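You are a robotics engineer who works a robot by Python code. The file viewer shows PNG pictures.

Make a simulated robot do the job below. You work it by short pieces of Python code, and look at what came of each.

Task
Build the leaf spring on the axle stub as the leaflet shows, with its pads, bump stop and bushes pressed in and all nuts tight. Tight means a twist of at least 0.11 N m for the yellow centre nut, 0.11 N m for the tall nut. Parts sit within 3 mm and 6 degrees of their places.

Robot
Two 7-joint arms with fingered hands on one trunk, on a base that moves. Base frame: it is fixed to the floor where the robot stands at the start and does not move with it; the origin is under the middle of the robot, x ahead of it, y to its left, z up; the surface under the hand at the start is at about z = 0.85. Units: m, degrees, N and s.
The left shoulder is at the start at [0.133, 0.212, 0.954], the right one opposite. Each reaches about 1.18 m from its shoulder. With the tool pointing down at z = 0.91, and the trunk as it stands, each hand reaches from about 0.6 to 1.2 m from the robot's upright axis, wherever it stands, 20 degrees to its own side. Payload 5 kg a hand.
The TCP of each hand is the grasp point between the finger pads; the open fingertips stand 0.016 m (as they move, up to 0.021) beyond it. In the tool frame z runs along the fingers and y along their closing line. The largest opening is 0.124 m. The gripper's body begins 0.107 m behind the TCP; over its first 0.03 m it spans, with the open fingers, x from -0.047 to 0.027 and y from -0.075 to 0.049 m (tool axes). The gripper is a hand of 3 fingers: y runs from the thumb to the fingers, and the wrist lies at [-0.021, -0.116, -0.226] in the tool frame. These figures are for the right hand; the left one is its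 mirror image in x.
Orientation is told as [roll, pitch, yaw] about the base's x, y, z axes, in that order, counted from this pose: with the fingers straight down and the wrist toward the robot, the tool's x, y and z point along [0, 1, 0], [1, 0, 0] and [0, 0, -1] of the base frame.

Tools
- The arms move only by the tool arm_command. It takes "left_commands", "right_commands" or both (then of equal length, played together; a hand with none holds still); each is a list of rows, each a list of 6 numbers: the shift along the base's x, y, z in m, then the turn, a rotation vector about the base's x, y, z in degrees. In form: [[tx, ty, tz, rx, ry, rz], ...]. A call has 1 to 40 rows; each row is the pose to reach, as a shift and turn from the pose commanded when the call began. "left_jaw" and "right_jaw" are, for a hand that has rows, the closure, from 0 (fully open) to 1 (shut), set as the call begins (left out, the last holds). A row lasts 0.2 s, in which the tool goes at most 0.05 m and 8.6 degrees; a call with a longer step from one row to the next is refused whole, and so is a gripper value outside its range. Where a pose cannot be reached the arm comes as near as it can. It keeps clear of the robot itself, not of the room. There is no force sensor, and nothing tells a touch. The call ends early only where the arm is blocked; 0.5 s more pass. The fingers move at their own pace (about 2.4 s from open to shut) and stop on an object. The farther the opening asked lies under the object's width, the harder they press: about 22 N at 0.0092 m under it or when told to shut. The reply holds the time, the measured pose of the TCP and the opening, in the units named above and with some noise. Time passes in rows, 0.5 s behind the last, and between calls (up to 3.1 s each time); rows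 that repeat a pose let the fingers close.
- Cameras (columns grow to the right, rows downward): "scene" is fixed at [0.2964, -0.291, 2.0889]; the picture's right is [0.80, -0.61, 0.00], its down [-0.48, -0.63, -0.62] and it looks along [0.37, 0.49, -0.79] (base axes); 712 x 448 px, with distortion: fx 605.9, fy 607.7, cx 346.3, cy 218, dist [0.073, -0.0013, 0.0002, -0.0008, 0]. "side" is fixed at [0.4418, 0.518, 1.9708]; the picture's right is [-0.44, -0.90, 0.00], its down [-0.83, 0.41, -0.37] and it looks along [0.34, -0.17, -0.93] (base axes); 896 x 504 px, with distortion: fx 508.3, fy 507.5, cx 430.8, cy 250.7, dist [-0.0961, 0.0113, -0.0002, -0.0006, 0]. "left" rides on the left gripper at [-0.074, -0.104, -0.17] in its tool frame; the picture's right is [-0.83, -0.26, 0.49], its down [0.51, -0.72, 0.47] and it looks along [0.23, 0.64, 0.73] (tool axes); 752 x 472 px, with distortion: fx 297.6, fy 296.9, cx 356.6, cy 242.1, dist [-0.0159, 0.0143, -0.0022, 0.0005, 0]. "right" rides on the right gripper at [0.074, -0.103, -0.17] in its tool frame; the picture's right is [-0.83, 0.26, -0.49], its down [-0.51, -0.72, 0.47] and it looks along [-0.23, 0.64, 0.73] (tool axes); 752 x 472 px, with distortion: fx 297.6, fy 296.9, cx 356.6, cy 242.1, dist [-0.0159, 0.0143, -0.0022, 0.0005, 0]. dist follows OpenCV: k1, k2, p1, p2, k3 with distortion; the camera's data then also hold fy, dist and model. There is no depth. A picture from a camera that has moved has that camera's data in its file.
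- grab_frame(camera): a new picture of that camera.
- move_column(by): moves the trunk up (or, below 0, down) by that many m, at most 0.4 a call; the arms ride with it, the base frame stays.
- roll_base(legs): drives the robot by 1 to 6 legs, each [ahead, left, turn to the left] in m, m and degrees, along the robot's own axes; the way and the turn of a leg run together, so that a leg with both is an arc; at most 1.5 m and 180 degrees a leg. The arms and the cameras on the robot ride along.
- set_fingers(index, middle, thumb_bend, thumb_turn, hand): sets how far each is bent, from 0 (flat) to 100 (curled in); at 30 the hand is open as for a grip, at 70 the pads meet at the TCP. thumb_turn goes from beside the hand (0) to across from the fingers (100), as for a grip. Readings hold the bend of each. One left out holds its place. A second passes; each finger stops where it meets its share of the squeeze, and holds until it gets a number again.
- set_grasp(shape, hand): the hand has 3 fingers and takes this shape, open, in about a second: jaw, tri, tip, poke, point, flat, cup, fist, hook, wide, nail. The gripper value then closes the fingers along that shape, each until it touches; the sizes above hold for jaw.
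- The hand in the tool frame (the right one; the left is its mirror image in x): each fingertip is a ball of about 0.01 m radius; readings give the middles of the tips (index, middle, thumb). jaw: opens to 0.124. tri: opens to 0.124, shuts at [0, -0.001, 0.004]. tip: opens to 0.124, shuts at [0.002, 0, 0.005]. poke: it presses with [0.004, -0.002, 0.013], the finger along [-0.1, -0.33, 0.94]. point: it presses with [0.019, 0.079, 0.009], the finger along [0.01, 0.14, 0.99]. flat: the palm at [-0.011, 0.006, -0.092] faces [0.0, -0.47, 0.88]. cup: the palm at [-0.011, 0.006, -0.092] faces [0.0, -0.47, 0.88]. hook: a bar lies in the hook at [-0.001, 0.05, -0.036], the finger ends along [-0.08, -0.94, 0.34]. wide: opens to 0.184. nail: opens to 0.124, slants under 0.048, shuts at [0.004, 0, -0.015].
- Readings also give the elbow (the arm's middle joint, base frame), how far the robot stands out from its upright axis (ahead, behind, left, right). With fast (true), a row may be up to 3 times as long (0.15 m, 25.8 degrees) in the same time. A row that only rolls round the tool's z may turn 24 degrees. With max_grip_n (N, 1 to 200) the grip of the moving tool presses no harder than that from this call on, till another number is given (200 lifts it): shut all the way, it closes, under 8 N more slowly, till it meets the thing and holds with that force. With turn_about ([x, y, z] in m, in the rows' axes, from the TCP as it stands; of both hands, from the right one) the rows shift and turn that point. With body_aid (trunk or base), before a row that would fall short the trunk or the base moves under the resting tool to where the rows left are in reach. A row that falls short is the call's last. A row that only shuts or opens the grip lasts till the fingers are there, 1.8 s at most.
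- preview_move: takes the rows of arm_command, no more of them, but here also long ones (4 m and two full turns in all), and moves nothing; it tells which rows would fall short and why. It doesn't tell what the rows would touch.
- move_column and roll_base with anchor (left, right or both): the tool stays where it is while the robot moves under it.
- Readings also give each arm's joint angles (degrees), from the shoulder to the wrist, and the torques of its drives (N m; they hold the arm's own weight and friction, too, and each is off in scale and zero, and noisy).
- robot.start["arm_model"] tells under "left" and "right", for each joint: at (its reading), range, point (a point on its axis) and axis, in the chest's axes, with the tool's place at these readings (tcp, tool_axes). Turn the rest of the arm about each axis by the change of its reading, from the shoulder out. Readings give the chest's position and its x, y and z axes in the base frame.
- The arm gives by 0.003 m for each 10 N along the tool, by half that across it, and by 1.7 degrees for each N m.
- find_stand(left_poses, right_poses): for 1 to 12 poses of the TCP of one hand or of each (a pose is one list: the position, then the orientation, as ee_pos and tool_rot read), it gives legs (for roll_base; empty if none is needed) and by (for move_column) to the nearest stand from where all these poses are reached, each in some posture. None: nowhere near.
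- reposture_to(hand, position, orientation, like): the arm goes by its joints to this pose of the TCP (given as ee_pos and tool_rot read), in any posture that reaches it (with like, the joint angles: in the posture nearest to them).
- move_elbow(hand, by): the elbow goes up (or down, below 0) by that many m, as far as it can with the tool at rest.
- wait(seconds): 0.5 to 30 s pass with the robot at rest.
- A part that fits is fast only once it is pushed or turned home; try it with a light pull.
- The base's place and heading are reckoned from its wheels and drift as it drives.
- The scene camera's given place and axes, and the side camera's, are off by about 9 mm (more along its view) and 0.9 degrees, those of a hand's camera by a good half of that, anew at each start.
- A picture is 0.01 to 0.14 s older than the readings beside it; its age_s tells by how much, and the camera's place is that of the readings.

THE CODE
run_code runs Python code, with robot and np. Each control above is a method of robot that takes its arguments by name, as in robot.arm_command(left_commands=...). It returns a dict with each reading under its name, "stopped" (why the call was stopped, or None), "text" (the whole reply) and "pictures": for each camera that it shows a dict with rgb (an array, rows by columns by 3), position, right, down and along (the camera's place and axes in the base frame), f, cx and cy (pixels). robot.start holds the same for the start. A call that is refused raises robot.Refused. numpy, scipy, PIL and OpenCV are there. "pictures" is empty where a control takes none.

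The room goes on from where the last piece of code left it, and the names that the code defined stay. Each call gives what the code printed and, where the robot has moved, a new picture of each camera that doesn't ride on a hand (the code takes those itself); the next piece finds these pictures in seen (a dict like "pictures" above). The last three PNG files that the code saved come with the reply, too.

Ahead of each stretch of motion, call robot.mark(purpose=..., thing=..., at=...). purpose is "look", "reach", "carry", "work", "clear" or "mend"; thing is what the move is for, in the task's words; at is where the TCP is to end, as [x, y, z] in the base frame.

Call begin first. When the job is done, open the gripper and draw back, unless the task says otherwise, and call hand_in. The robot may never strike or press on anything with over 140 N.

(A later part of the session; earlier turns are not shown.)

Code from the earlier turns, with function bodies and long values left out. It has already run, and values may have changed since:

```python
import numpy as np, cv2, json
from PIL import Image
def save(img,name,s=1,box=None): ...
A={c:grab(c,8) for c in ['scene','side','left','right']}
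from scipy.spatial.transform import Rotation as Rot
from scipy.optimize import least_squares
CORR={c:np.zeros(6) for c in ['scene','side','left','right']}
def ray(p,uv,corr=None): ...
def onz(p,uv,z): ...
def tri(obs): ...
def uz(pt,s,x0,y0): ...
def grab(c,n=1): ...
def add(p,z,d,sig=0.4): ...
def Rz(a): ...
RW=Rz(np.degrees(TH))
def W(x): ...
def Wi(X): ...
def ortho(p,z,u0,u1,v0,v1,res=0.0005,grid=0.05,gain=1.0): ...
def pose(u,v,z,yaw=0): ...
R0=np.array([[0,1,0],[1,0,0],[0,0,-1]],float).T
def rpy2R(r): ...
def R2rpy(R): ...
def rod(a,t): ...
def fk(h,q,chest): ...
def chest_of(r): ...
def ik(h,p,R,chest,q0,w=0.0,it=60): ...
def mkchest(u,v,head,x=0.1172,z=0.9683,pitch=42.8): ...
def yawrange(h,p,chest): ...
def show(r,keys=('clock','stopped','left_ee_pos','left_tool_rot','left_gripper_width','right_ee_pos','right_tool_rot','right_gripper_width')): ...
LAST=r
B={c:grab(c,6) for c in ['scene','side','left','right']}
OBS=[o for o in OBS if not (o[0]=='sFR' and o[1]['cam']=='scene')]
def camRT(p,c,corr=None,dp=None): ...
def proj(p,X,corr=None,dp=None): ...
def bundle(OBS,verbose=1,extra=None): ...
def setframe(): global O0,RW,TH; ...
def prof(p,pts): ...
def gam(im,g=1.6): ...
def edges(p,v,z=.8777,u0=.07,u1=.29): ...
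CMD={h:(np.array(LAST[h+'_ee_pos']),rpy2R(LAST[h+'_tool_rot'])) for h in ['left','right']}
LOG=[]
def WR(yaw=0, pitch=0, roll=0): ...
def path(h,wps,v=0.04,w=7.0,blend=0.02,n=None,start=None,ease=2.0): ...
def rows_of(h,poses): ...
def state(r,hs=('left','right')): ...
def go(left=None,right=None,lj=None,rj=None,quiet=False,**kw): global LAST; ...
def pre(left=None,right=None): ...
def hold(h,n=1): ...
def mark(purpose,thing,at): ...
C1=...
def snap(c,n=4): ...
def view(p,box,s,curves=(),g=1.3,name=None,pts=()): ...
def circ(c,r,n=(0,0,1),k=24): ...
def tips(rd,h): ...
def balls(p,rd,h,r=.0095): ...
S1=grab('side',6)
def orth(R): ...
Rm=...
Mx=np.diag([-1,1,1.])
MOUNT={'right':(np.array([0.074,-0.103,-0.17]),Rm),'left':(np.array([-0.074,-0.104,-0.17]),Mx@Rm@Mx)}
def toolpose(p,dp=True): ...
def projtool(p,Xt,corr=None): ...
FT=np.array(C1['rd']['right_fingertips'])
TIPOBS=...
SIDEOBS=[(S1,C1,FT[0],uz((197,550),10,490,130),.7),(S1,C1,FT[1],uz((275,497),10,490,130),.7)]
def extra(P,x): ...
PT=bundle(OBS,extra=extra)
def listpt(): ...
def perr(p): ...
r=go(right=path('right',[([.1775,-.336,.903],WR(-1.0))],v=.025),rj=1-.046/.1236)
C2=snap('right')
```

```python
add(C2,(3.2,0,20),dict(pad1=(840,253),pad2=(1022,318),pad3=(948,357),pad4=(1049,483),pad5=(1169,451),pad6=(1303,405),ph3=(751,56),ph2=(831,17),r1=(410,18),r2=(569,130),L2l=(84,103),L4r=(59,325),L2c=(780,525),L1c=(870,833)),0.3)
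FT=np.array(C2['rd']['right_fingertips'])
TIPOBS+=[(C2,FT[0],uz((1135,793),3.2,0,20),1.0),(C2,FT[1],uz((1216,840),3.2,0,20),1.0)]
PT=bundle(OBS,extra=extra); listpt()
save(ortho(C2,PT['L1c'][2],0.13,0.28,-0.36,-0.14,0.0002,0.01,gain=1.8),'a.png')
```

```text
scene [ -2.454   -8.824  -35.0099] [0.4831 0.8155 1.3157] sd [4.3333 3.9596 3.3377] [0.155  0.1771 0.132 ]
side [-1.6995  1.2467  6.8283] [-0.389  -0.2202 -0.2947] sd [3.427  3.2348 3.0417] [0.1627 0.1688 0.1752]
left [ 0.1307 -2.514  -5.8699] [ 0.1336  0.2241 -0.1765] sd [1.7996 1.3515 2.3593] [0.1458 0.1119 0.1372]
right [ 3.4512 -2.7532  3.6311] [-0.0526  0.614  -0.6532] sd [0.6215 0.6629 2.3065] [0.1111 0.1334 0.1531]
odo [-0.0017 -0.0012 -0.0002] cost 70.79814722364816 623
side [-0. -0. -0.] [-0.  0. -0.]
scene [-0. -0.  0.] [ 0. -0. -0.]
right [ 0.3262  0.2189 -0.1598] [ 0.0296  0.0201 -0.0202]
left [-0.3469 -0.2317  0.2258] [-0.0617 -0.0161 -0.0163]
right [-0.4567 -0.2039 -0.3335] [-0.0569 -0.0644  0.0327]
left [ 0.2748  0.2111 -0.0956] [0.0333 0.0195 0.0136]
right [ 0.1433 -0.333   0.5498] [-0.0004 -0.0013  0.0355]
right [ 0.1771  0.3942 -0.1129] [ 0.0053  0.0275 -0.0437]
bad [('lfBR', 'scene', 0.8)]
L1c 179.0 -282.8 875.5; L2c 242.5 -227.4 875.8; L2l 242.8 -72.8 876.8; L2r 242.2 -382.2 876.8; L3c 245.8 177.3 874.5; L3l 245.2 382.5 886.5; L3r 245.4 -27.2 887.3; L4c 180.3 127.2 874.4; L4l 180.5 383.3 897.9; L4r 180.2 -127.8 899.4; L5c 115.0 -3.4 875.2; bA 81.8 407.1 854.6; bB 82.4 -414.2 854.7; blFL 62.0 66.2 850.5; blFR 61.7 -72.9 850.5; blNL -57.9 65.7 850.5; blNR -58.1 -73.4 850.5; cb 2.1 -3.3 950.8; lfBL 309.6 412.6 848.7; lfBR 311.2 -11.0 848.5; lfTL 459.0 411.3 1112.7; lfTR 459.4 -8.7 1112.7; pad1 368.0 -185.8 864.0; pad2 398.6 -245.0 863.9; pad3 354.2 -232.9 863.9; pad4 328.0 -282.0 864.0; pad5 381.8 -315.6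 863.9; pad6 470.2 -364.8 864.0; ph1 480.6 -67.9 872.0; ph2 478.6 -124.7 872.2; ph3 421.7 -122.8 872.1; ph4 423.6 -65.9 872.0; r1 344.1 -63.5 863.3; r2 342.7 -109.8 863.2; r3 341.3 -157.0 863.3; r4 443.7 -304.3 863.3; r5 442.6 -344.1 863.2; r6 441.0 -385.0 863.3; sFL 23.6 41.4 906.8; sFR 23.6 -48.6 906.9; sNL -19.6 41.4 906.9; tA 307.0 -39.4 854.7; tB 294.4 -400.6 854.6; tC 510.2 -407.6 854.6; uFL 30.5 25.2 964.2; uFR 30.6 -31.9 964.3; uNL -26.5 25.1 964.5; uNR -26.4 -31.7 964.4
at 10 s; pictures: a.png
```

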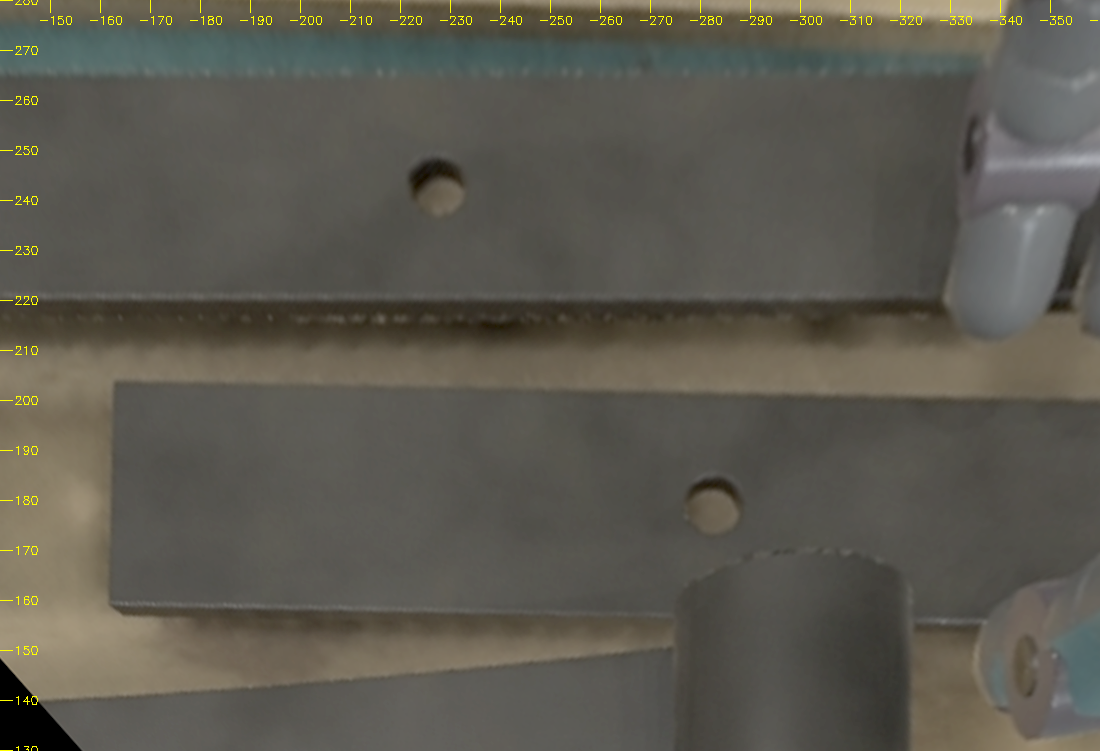

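```python
def actual(h):
    p=robot.grab_frame(camera=h)['pictures'][h]; p=dict(p); p['cam']=h
    return toolpose(p,False)
def bias(h):
    pos,R=actual(h); return (pos-CMD[h][0])@RW, R@CMD[h][1].T
def cpath(h,wps,b=None,rot=True,**kw):
    # waypoints meant as true poses: take off the present tracking offset
    b=b or bias(h)
    return path(h,[(np.array(x[0])-b[0],None if len(x)<2 or x[1] is None else (b[1].T@x[1] if rot else x[1])) for x in wps],**kw)
def where(h):
    pos,R=actual(h); e=np.degrees(Rot.from_matrix(RW.T@R@R0.T).as_euler('xyz')); print(h,'true',np.round(Wi(pos)*1000,1),'rpy',np.round(e,2),'off cmd',np.round((pos-CMD[h][0])@RW*1000,1)); return Wi(pos)
r=go(right=cpath('right',[([.1772,-.3372,.896],WR(-1.1)),([.1772,-.3372,.888],WR(-1.1))],v=.006,blend=.005),quiet=True); where('right'); state(r,['right'])
```

```text
right true [ 178.1 -335.5  890.8] rpy [ 0.    0.1  -1.15] off cmd [-1.9 -1.9  2.6]
right t 10.9 at [ 178.8 -334.3  889.5] err [-1.2 -0.7  1.2] [ 0.14 -0.24 -0.14] w 0.0463 bend [55.0, 56.0, 55.0, 100.0] elb [-0.25 -0.66  1.06]
   right joints allow a turn about the tool's z of [130.0, -210.0]
at 11 s; pictures: scene, side
```

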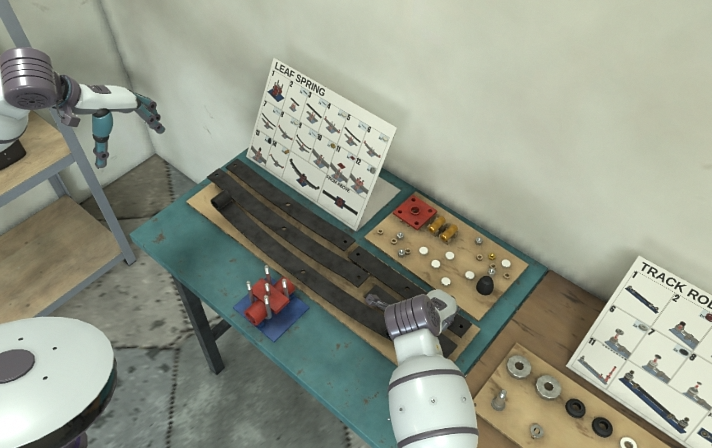

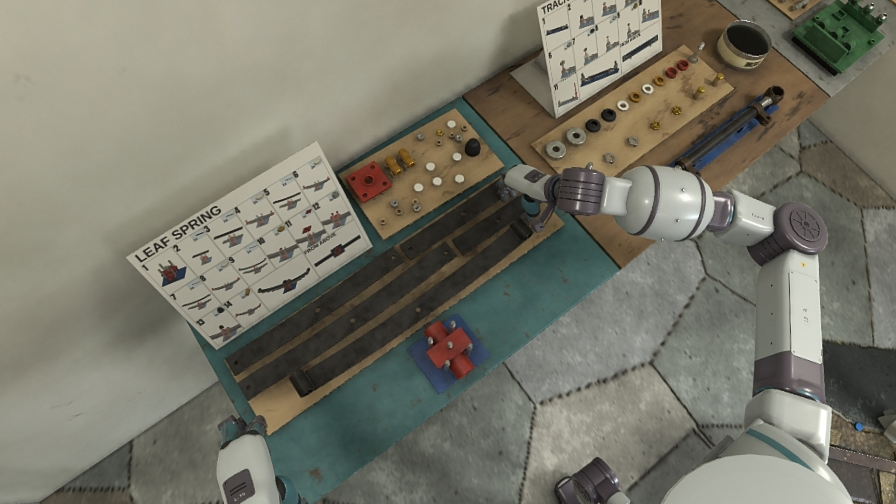

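```python
r=go(right=cpath('right',[([.1774,-.3365,.8778],WR(-1.1))],v=.005),quiet=True); where('right'); state(r,['right']); print(r['right_joint torques'],r['right_fingertips'])
C3=snap('right')
view(C3,(150,150,450,420),4,balls(C3,LAST,'right'),name='a.png',pts=[PT[n] for n in PT if n[0] in 'prLt'],g=1.6);
```

```text
right true [ 177.5 -334.6  880.3] rpy [-0.25 -0.84 -1.19] off cmd [-1.8  0.   5. ]
right t 12.4 at [ 177.7 -335.8  878.9] err [-1.6 -1.2  3.7] [-0.17 -1.24 -0.29] w 0.0465 bend [55.0, 54.0, 55.0, 100.0] elb [-0.25 -0.66  1.06]
   right joints allow a turn about the tool's z of [130.0, -210.0]
[24.8, 6.95, 16.08, -4.06, 0.01, -0.34, -0.37] [[0.0082, 0.0332, 0.005], [-0.0151, 0.0338, 0.005], [0.0003, -0.0343, 0.0041]]
Traceback (most recent call last):
  File "code25", line 4, in <module>
    view(C3,(150,150,450,420),4,balls(C3,LAST,'right'),name='a.png',pts=[PT[n] for n in PT if n[0] in 'prLt'],g=1.6);
    ~~~~^^^^^^^^^^^^^^^^^^^^^^^^^^^^^^^^^^^^^^^^^^^^^^^^^^^^^^^^^^^^^^^^^^^^^^^^^^^^^^^^^^^^^^^^^^^^^^^^^^^^^^^^^^^^
  File "code20", line 19, in view
    q=(proj(p,X)-[x0,y0]+.5)*s-.5; cv2.drawMarker(im,(int(round(q[0])),int(round(q[1]))),(255,0,0),cv2.MARKER_CROSS,9,1)
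                                   ~~~~~~~~~~~~~~^^^^^^^^^^^^^^^^^^^^^^^^^^^^^^^^^^^^^^^^^^^^^^^^^^^^^^^^^^^^^^^^^^^^^^^
cv2.error: OpenCV(4.12.0) :-1: error: (-5:Bad argument) in function 'drawMarker'
> Overload resolution failed:
>  - Can't parse 'position'. Sequence item with index 0 has a wrong type
>  - Can't parse 'position'. Sequence item with index 0 has a wrong type
at 12 s; pictures: scene, side
```

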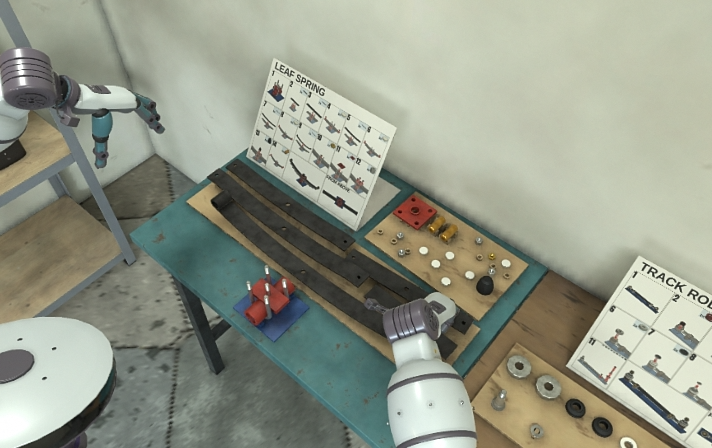

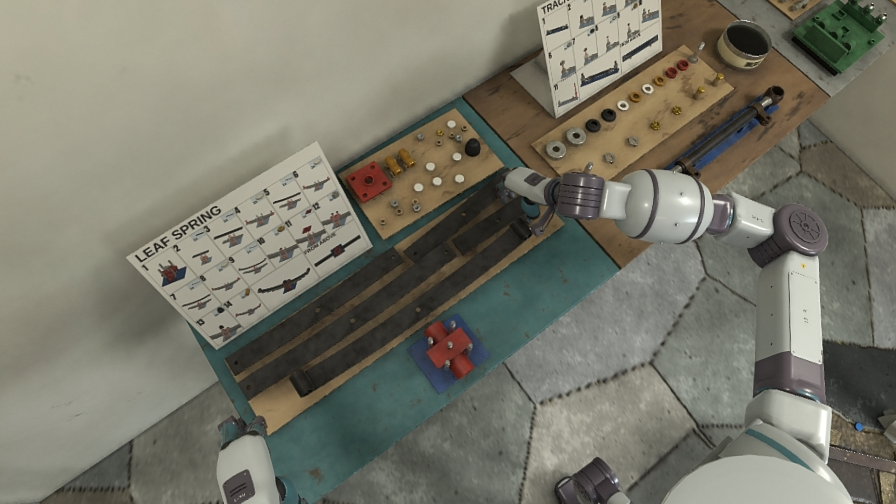

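```python
def view(p,box,s,curves=(),g=1.3,name=None,pts=()):
    x0,y0,x1,y1=[int(round(b)) for b in box]; x0=max(0,x0);y0=max(0,y0)
    im=np.ascontiguousarray(cv2.resize(gam(p['rgb'],g)[y0:y1,x0:x1],None,fx=s,fy=s,interpolation=cv2.INTER_CUBIC))
    cols=[(255,255,0),(0,255,255),(255,0,255),(0,255,0),(255,128,0),(255,0,0)]
    for i,c in enumerate(curves):
        uv=(proj(p,c)-[x0,y0]+.5)*s-.5
        for q in uv:
            if np.all(np.abs(q)<1e4): cv2.circle(im,(int(round(q[0]*16)),int(round(q[1]*16))),16,cols[i%6],-1,cv2.LINE_AA,4)
    for X in pts:
        q=(proj(p,X)-[x0,y0]+.5)*s-.5
        if np.all(np.abs(q)<1e4): cv2.drawMarker(im,(int(round(q[0])),int(round(q[1]))),(255,0,0),cv2.MARKER_CROSS,9,1)
    if name: Image.fromarray(im).save(name)
    return im
view(C3,(0,0,450,420),3,balls(C3,LAST,'right'),name='a.png',pts=[PT[n] for n in PT if n[0] in 'prLt'],g=1.6)
S2=grab('side',6); view(S2,(380,130,600,290),6,name='b.png',g=1.6);
```

```text
at 12 s; pictures: a.png, b.png
```

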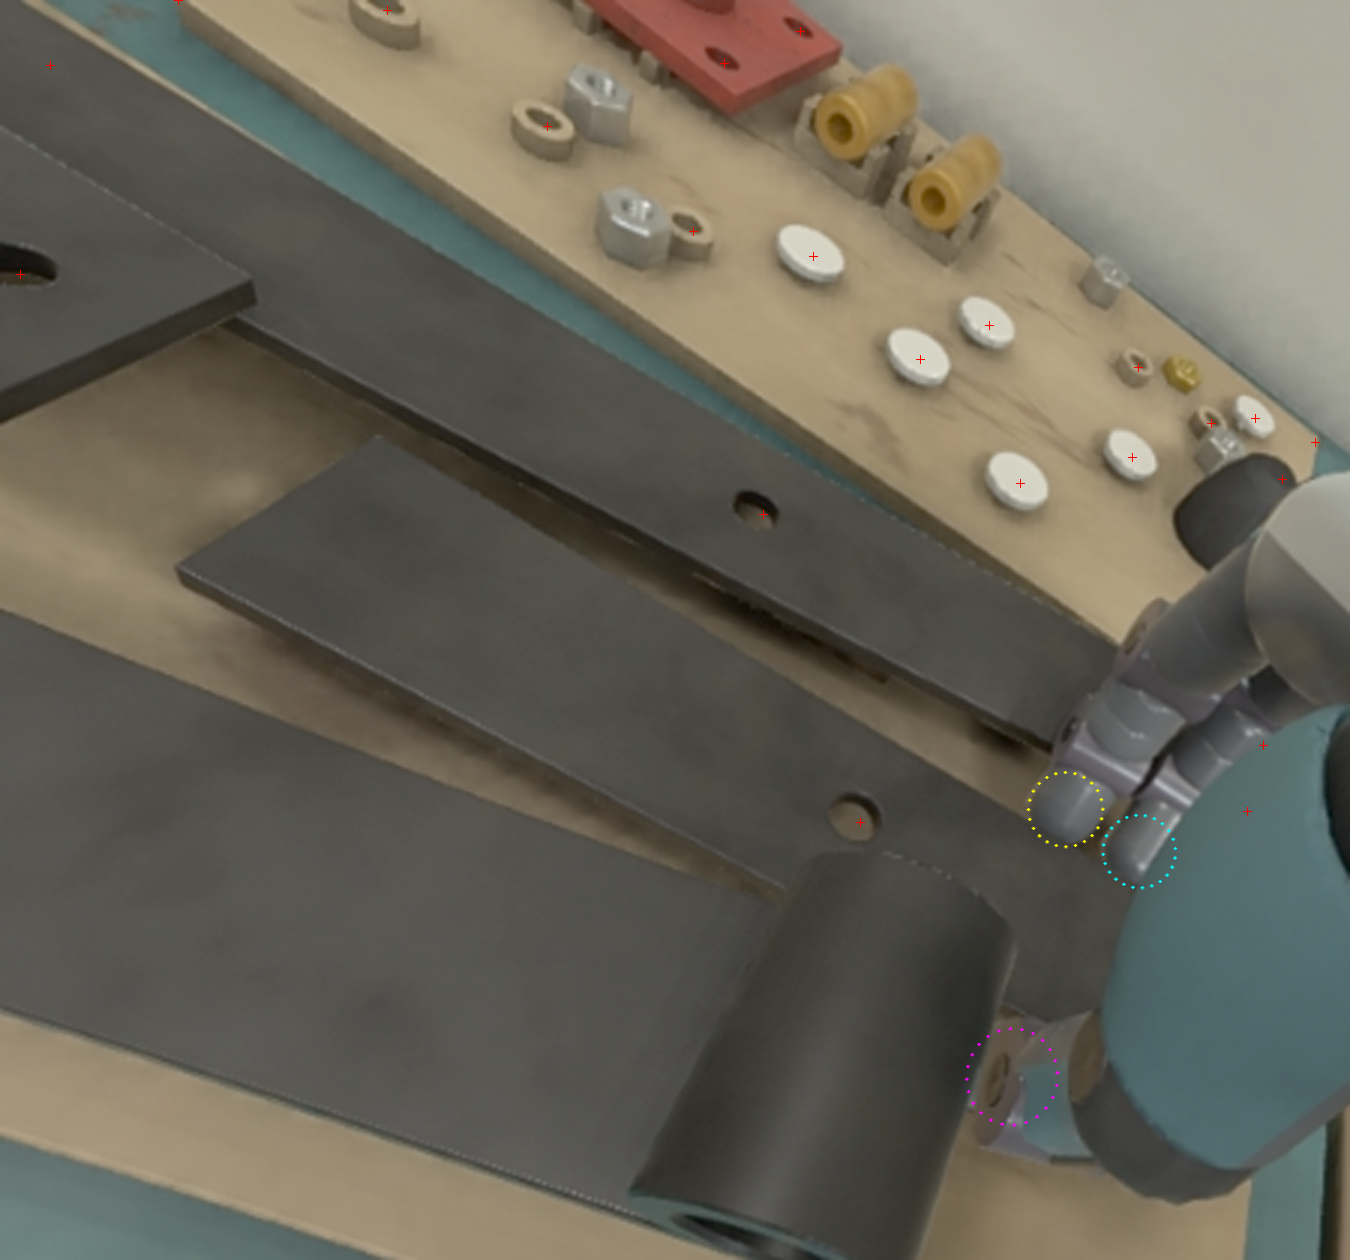

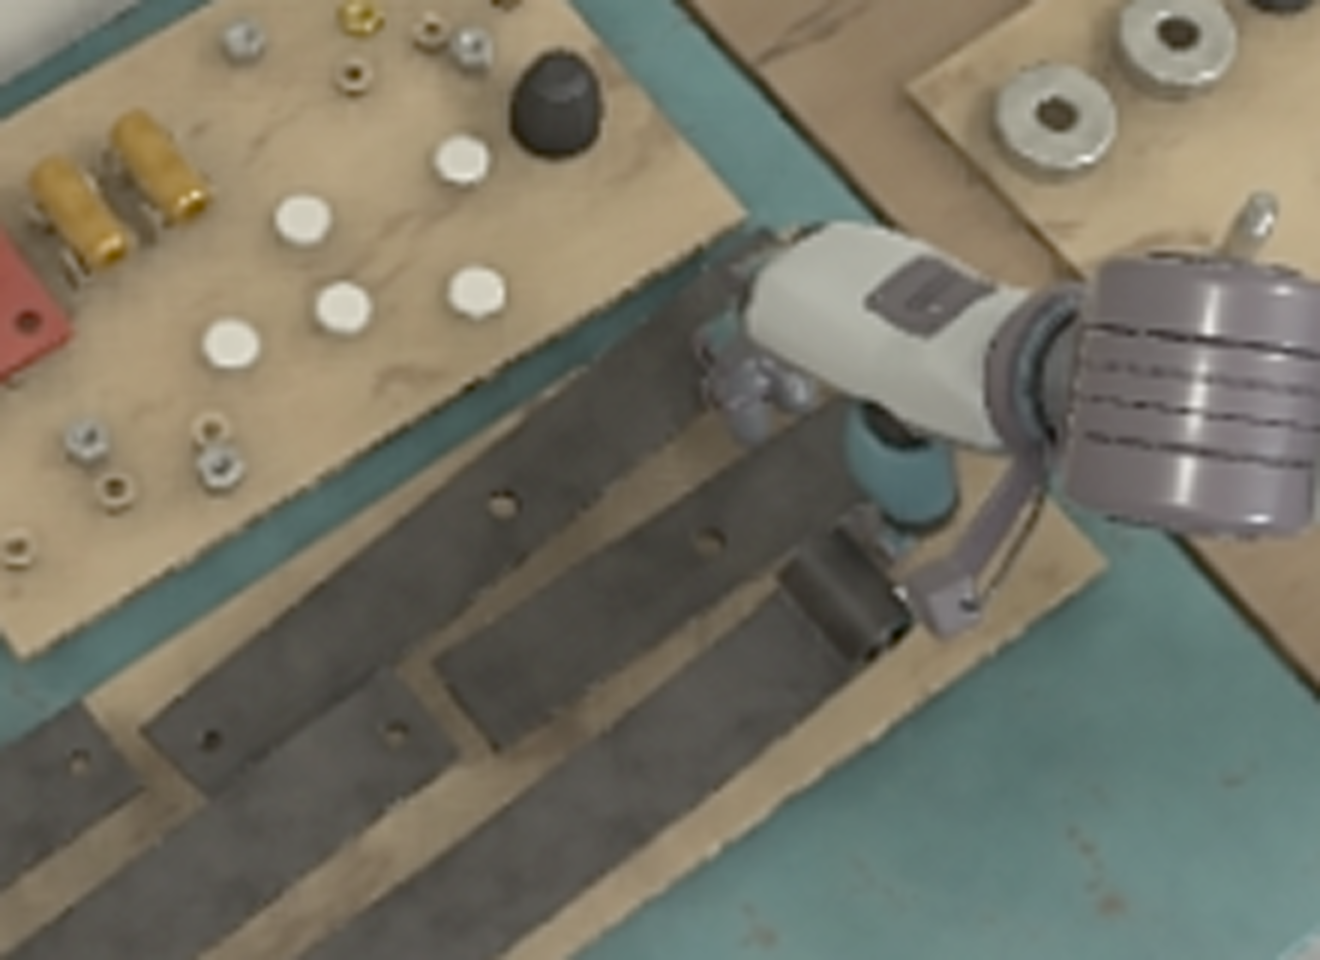

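```python
S3=grab('scene',6); view(S3,(330,230,500,370),8,name='a.png',g=1.6,pts=[PT[n] for n in PT if n[0] in 'L'])
print(Wi(onz(S2,uz((210,740),6,380,130),.8768)),Wi(onz(S2,uz((503,503),6,380,130),.8758)),Wi(tri([(S2,uz((503,503),6,380,130)),(C3,uz((756,510),3,0,0))])))
perr(C3); where('right')
save(ortho(C3,PT['L1c'][2],0.13,0.29,-0.37,-0.12,0.0002,0.01,gain=1.8),'b.png')
```

```text
[ 0.2269 -0.0747  0.8768] [ 0.2407 -0.227   0.8758] [ 0.2397 -0.2261  0.8786]
right pic-tcp [ 177.5 -334.6  880.3] pic-cmd [-1.8  0.   5. ] [-0.22 -1.18 -0.22]
right true [ 177.5 -334.6  880.3] rpy [-0.25 -0.84 -1.19] off cmd [-1.8  0.   5. ]
at 12 s; pictures: a.png, b.png
```

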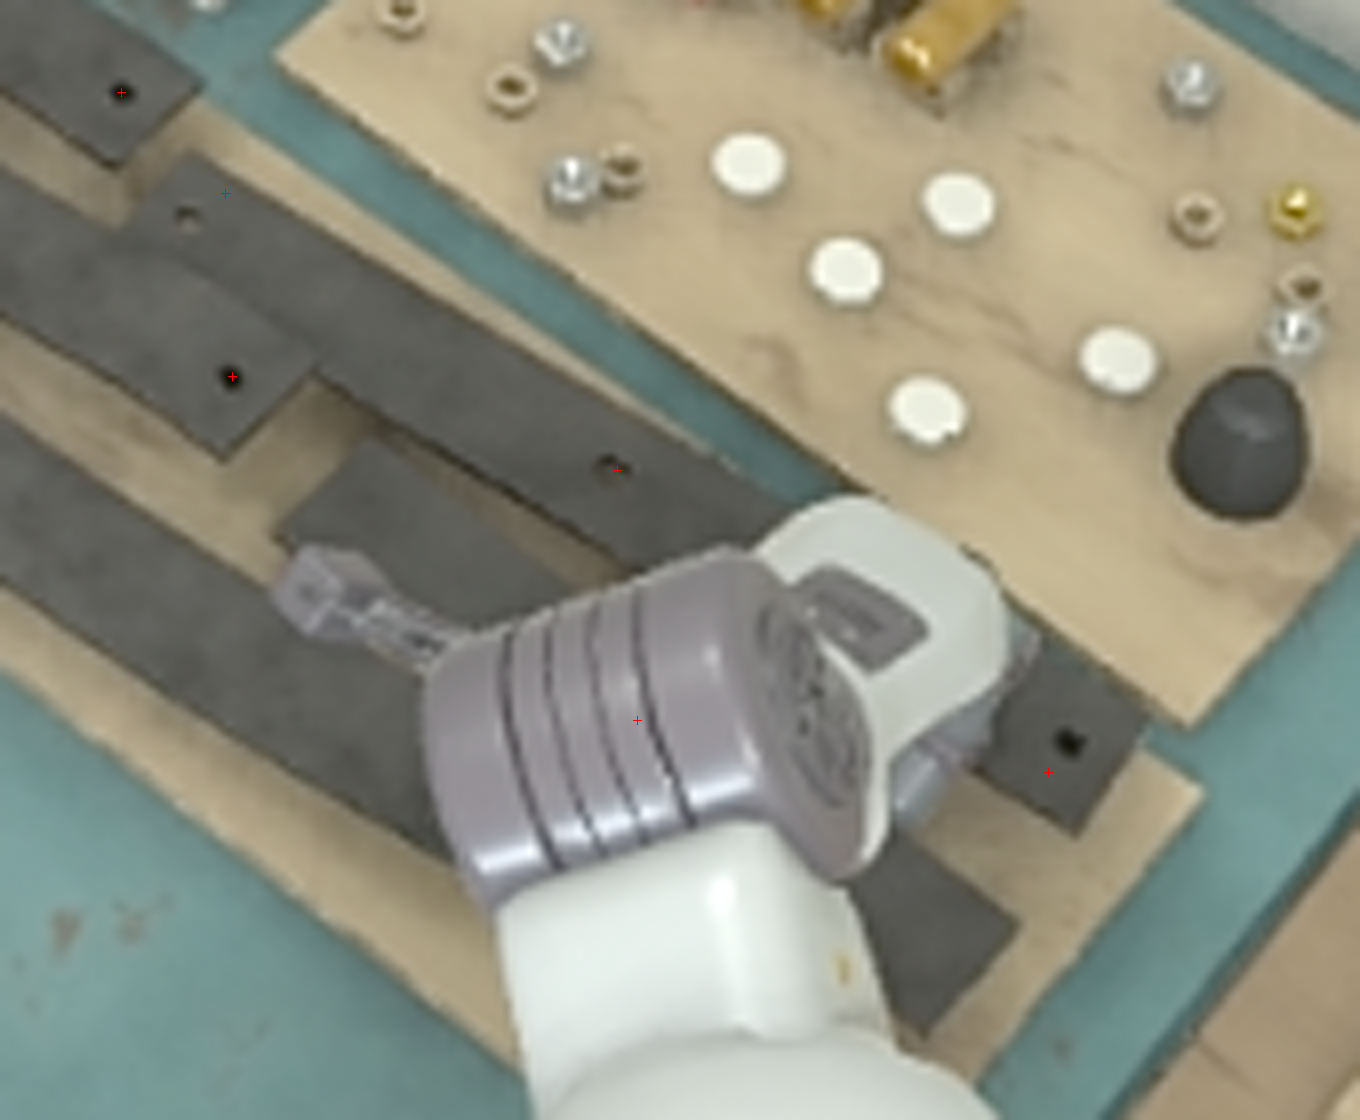

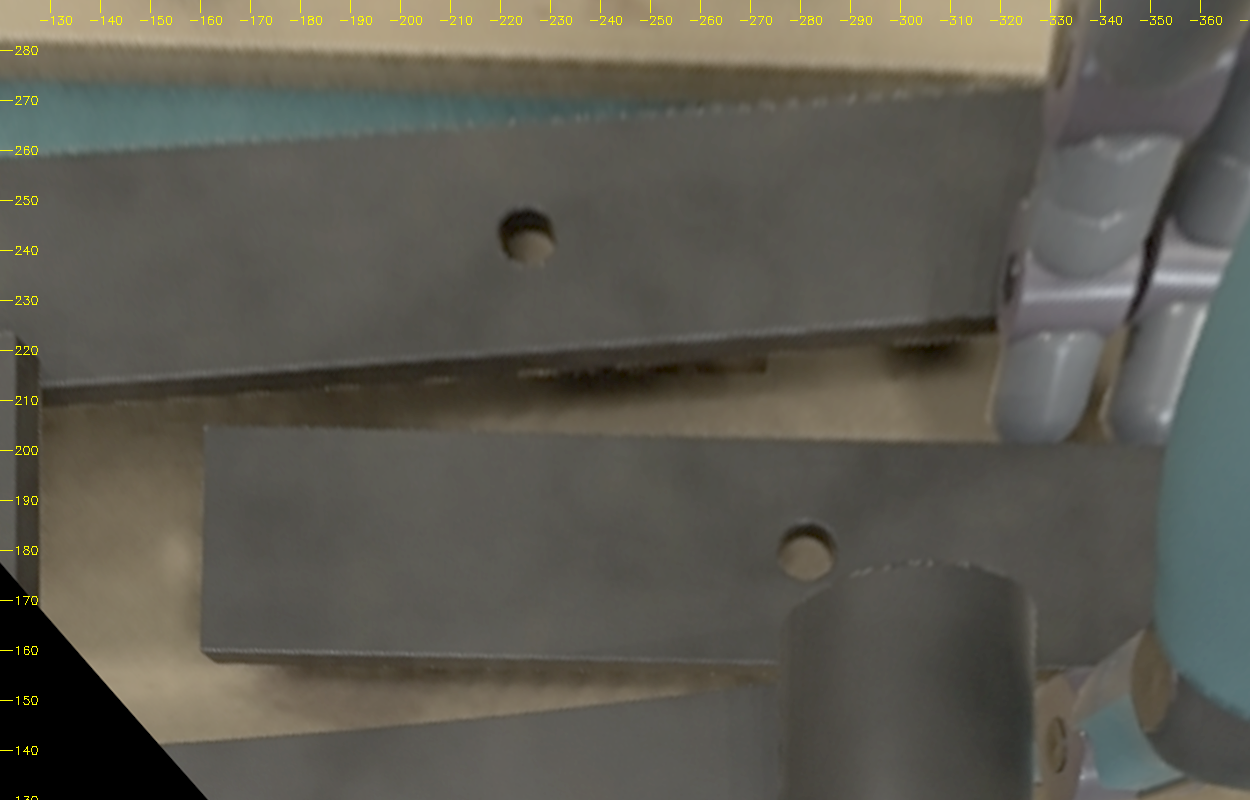

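```python
print(Wi(tri([(S2,uz((210,740),6,380,130)),(S3,uz((186,214),8,330,230))])),Wi(tri([(S2,uz((503,503),6,380,130)),(S3,uz((610,468),8,330,230))])),Wi(onz(S3,uz((1069,742),8,330,230),.8768)))
for c,r_ in LOG: print(r_['right_joint torques'])
```

```text
[ 0.2237 -0.0728  0.8859] [ 0.2399 -0.2262  0.8785] [ 0.2541 -0.3813  0.8768]
[31.55, 4.89, 21.44, -3.86, -0.94, 0.65, -0.31]
[30.77, 6.01, 21.72, -2.98, -0.87, 0.62, -0.34]
[29.83, 7.21, 20.26, -2.99, -0.85, 0.48, -0.28]
[24.8, 6.95, 16.08, -4.06, 0.01, -0.34, -0.37]
at 12 s; pictures: none, as the robot has not moved
```

```python
r=go(right=hold('right',2),rj=1.0,quiet=True); where('right'); state(r,['right']); print(r['right_joint torques'],r['right_fingertips'])
C4=snap('right')
view(C4,(0,0,450,420),3,balls(C4,LAST,'right'),name='a.png',pts=[PT[n] for n in PT if n[0] in 'prLt'],g=1.6);
```

```text
right true [ 178.  -334.4  880.1] rpy [-0.29 -0.94 -1.11] off cmd [-1.3  0.2  4.8]
right t 13.5 at [ 178.1 -335.6  878.7] err [-1.1 -1.1  3.5] [-0.17 -1.34 -0.19] w 0.0407 bend [57.0, 57.0, 57.0, 100.0] elb [-0.25 -0.66  1.06]
   right joints allow a turn about the tool's z of [130.0, -210.0]
[24.34, 7.53, 16.55, -3.51, 0.15, -0.38, -0.34] [[0.0091, 0.0292, 0.0042], [-0.0161, 0.0313, 0.0043], [-0.0002, -0.0298, 0.003]]
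at 13 s; pictures: scene, side, a.png
```

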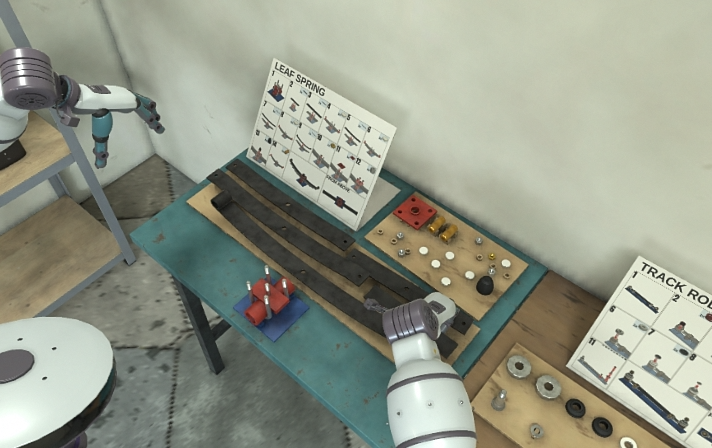

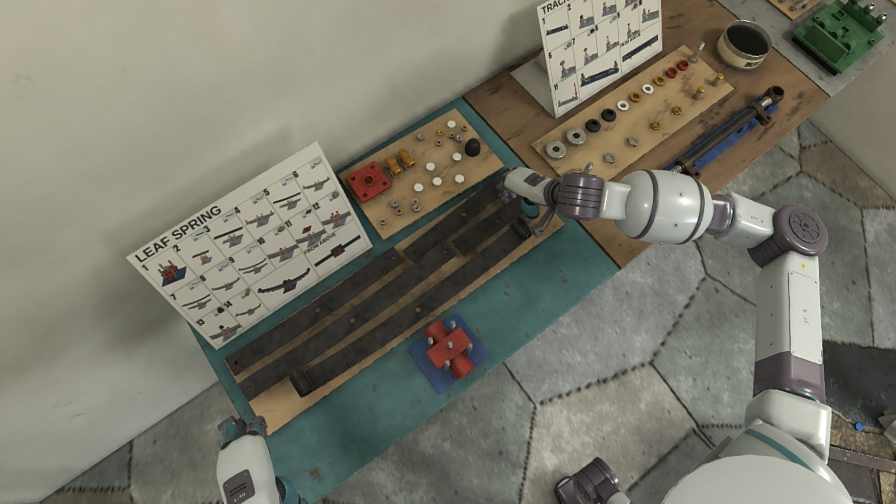

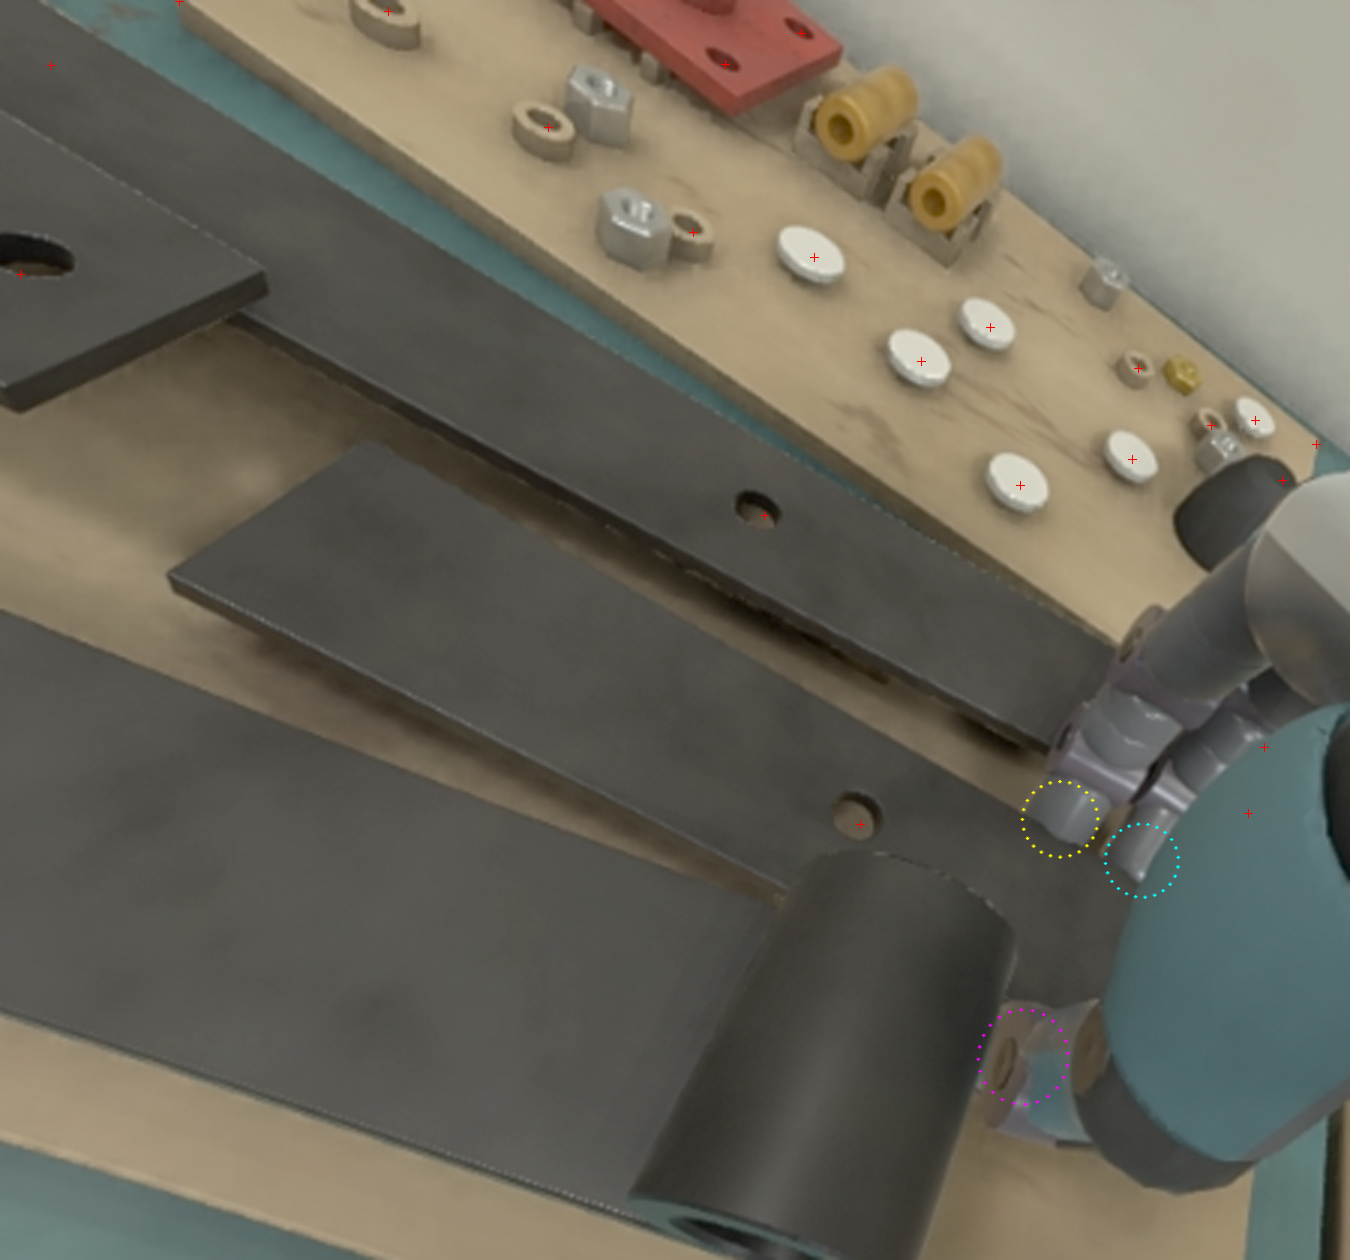

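```python
mark('carry','shortest leaf',[0,-.055,.915])
r=go(right=path('right',[(Wi(CMD['right'][0])+[0,0,.025],None)],v=.006),quiet=True); where('right'); state(r,['right']); print(r['right_joint torques'],r['right_fingertips'])
C5=snap('right')
view(C5,(0,0,450,420),3,balls(C5,LAST,'right'),name='a.png',pts=[PT[n] for n in PT if n[0] in 'prLt'],g=1.6);
```

```text
right true [ 178.1 -335.2  898.2] rpy [-0.27  0.13 -1.19] off cmd [-1.2 -0.6 -2. ]
right t 15.1 at [ 178.1 -335.9  898.5] err [-1.2 -1.4 -1.7] [-0.15 -0.14 -0.09] w 0.0392 bend [58.0, 58.0, 58.0, 100.0] elb [-0.25 -0.66  1.07]
   right joints allow a turn about the tool's z of [130.0, -210.0]
[34.38, 5.27, 23.79, -3.4, -1.04, 0.75, -0.28] [[0.0083, 0.0299, 0.005], [-0.0157, 0.0304, 0.0038], [0.0, -0.0309, 0.004]]
at 15 s; pictures: scene, side, a.png
```

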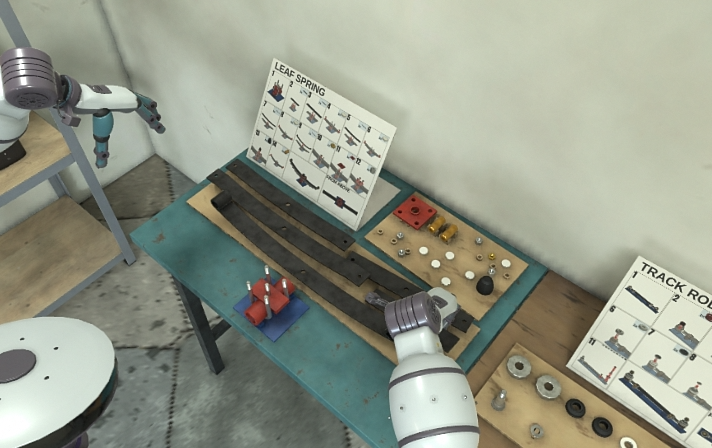

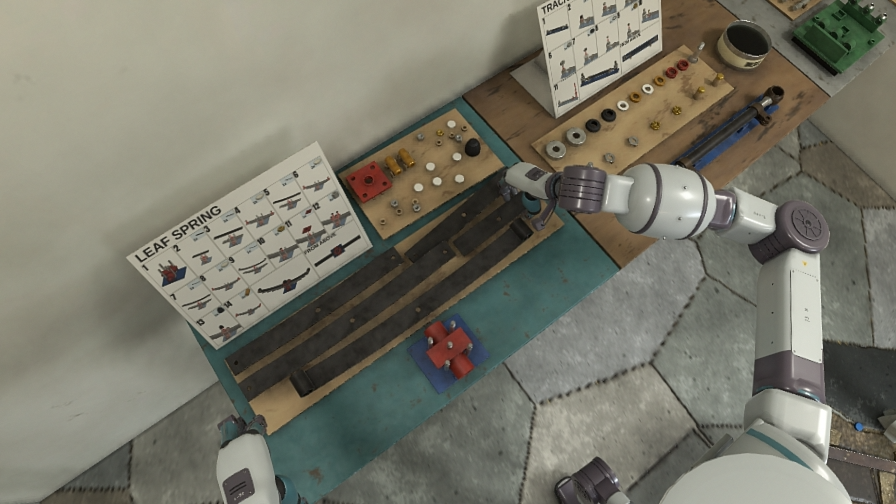

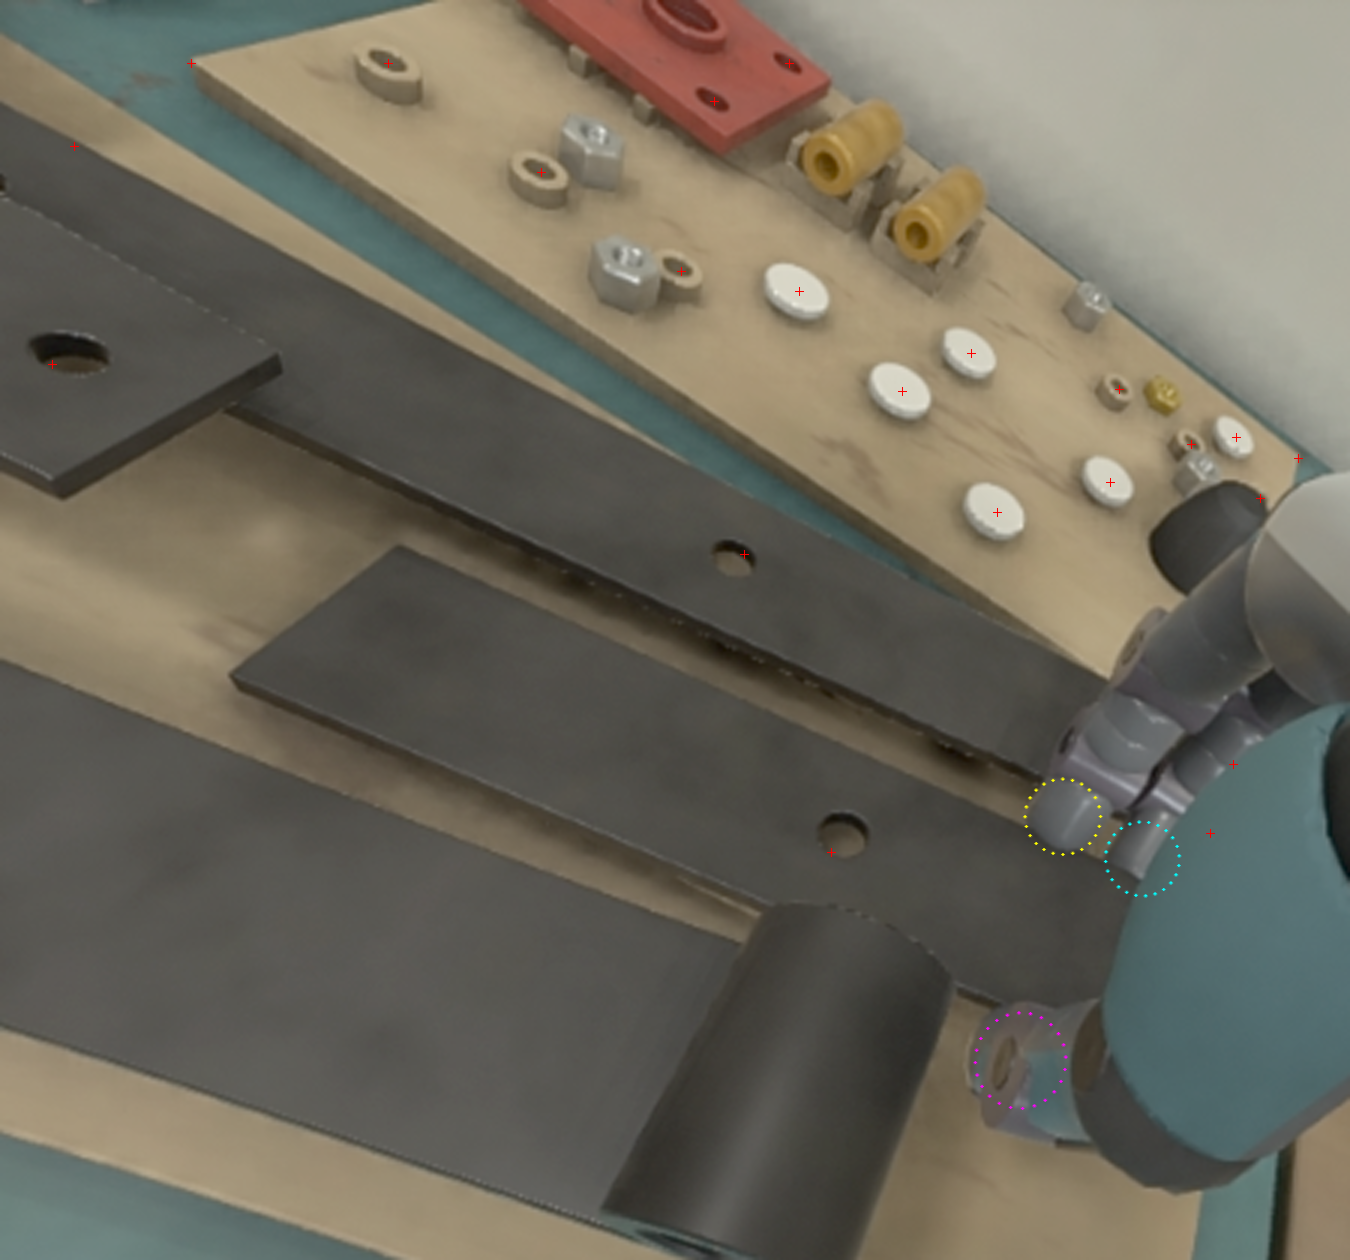

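```python
def fitpose(obs,x0,prior=None):
    # obs: (pic, model point, uv); pose = position in kit axes + rotvec (deg)
    def f(x):
        R=Rot.from_rotvec(np.radians(x[3:])).as_matrix()
        r=[proj(p,W(x[:3]+R@np.array(m)))-uv for p,m,uv in obs]
        if prior: r.append(prior(x))
        return np.concatenate(r)
    s=least_squares(f,x0,x_scale=[1e-3]*3+[1]*3); print('pose',np.round(s.x[:3]*1000,1),np.round(s.x[3:],2),'res',np.round(s.fun,1)); return s.x
z=(3,0,0)
fitpose([(C5,[-.0224,.1205,0],uz((231,676),*z)),(C5,[.0224,.1205,0],uz((400,545),*z)),(C5,[0,0,0],uz((843,834),*z))],[.179,-.283,.885,0,0,0],lambda x:[x[4]/1.,(x[1]+.2828)/.001])
S2=grab('side',6); S3=grab('scene',6)
view(S2,(380,130,600,290),6,name='a.png',g=1.6);view(S3,(330,230,500,370),8,name='b.png',g=1.6,pts=[PT[n] for n in PT if n[0] in 'L']);
```

```text
pose [ 180.4 -282.6  883.1] [-11.1    0.19  -1.05] res [ 0.1  0.2  0.  -0.2  0.1  0.1  0.2  0.2]
at 15 s; pictures: a.png, b.png
```

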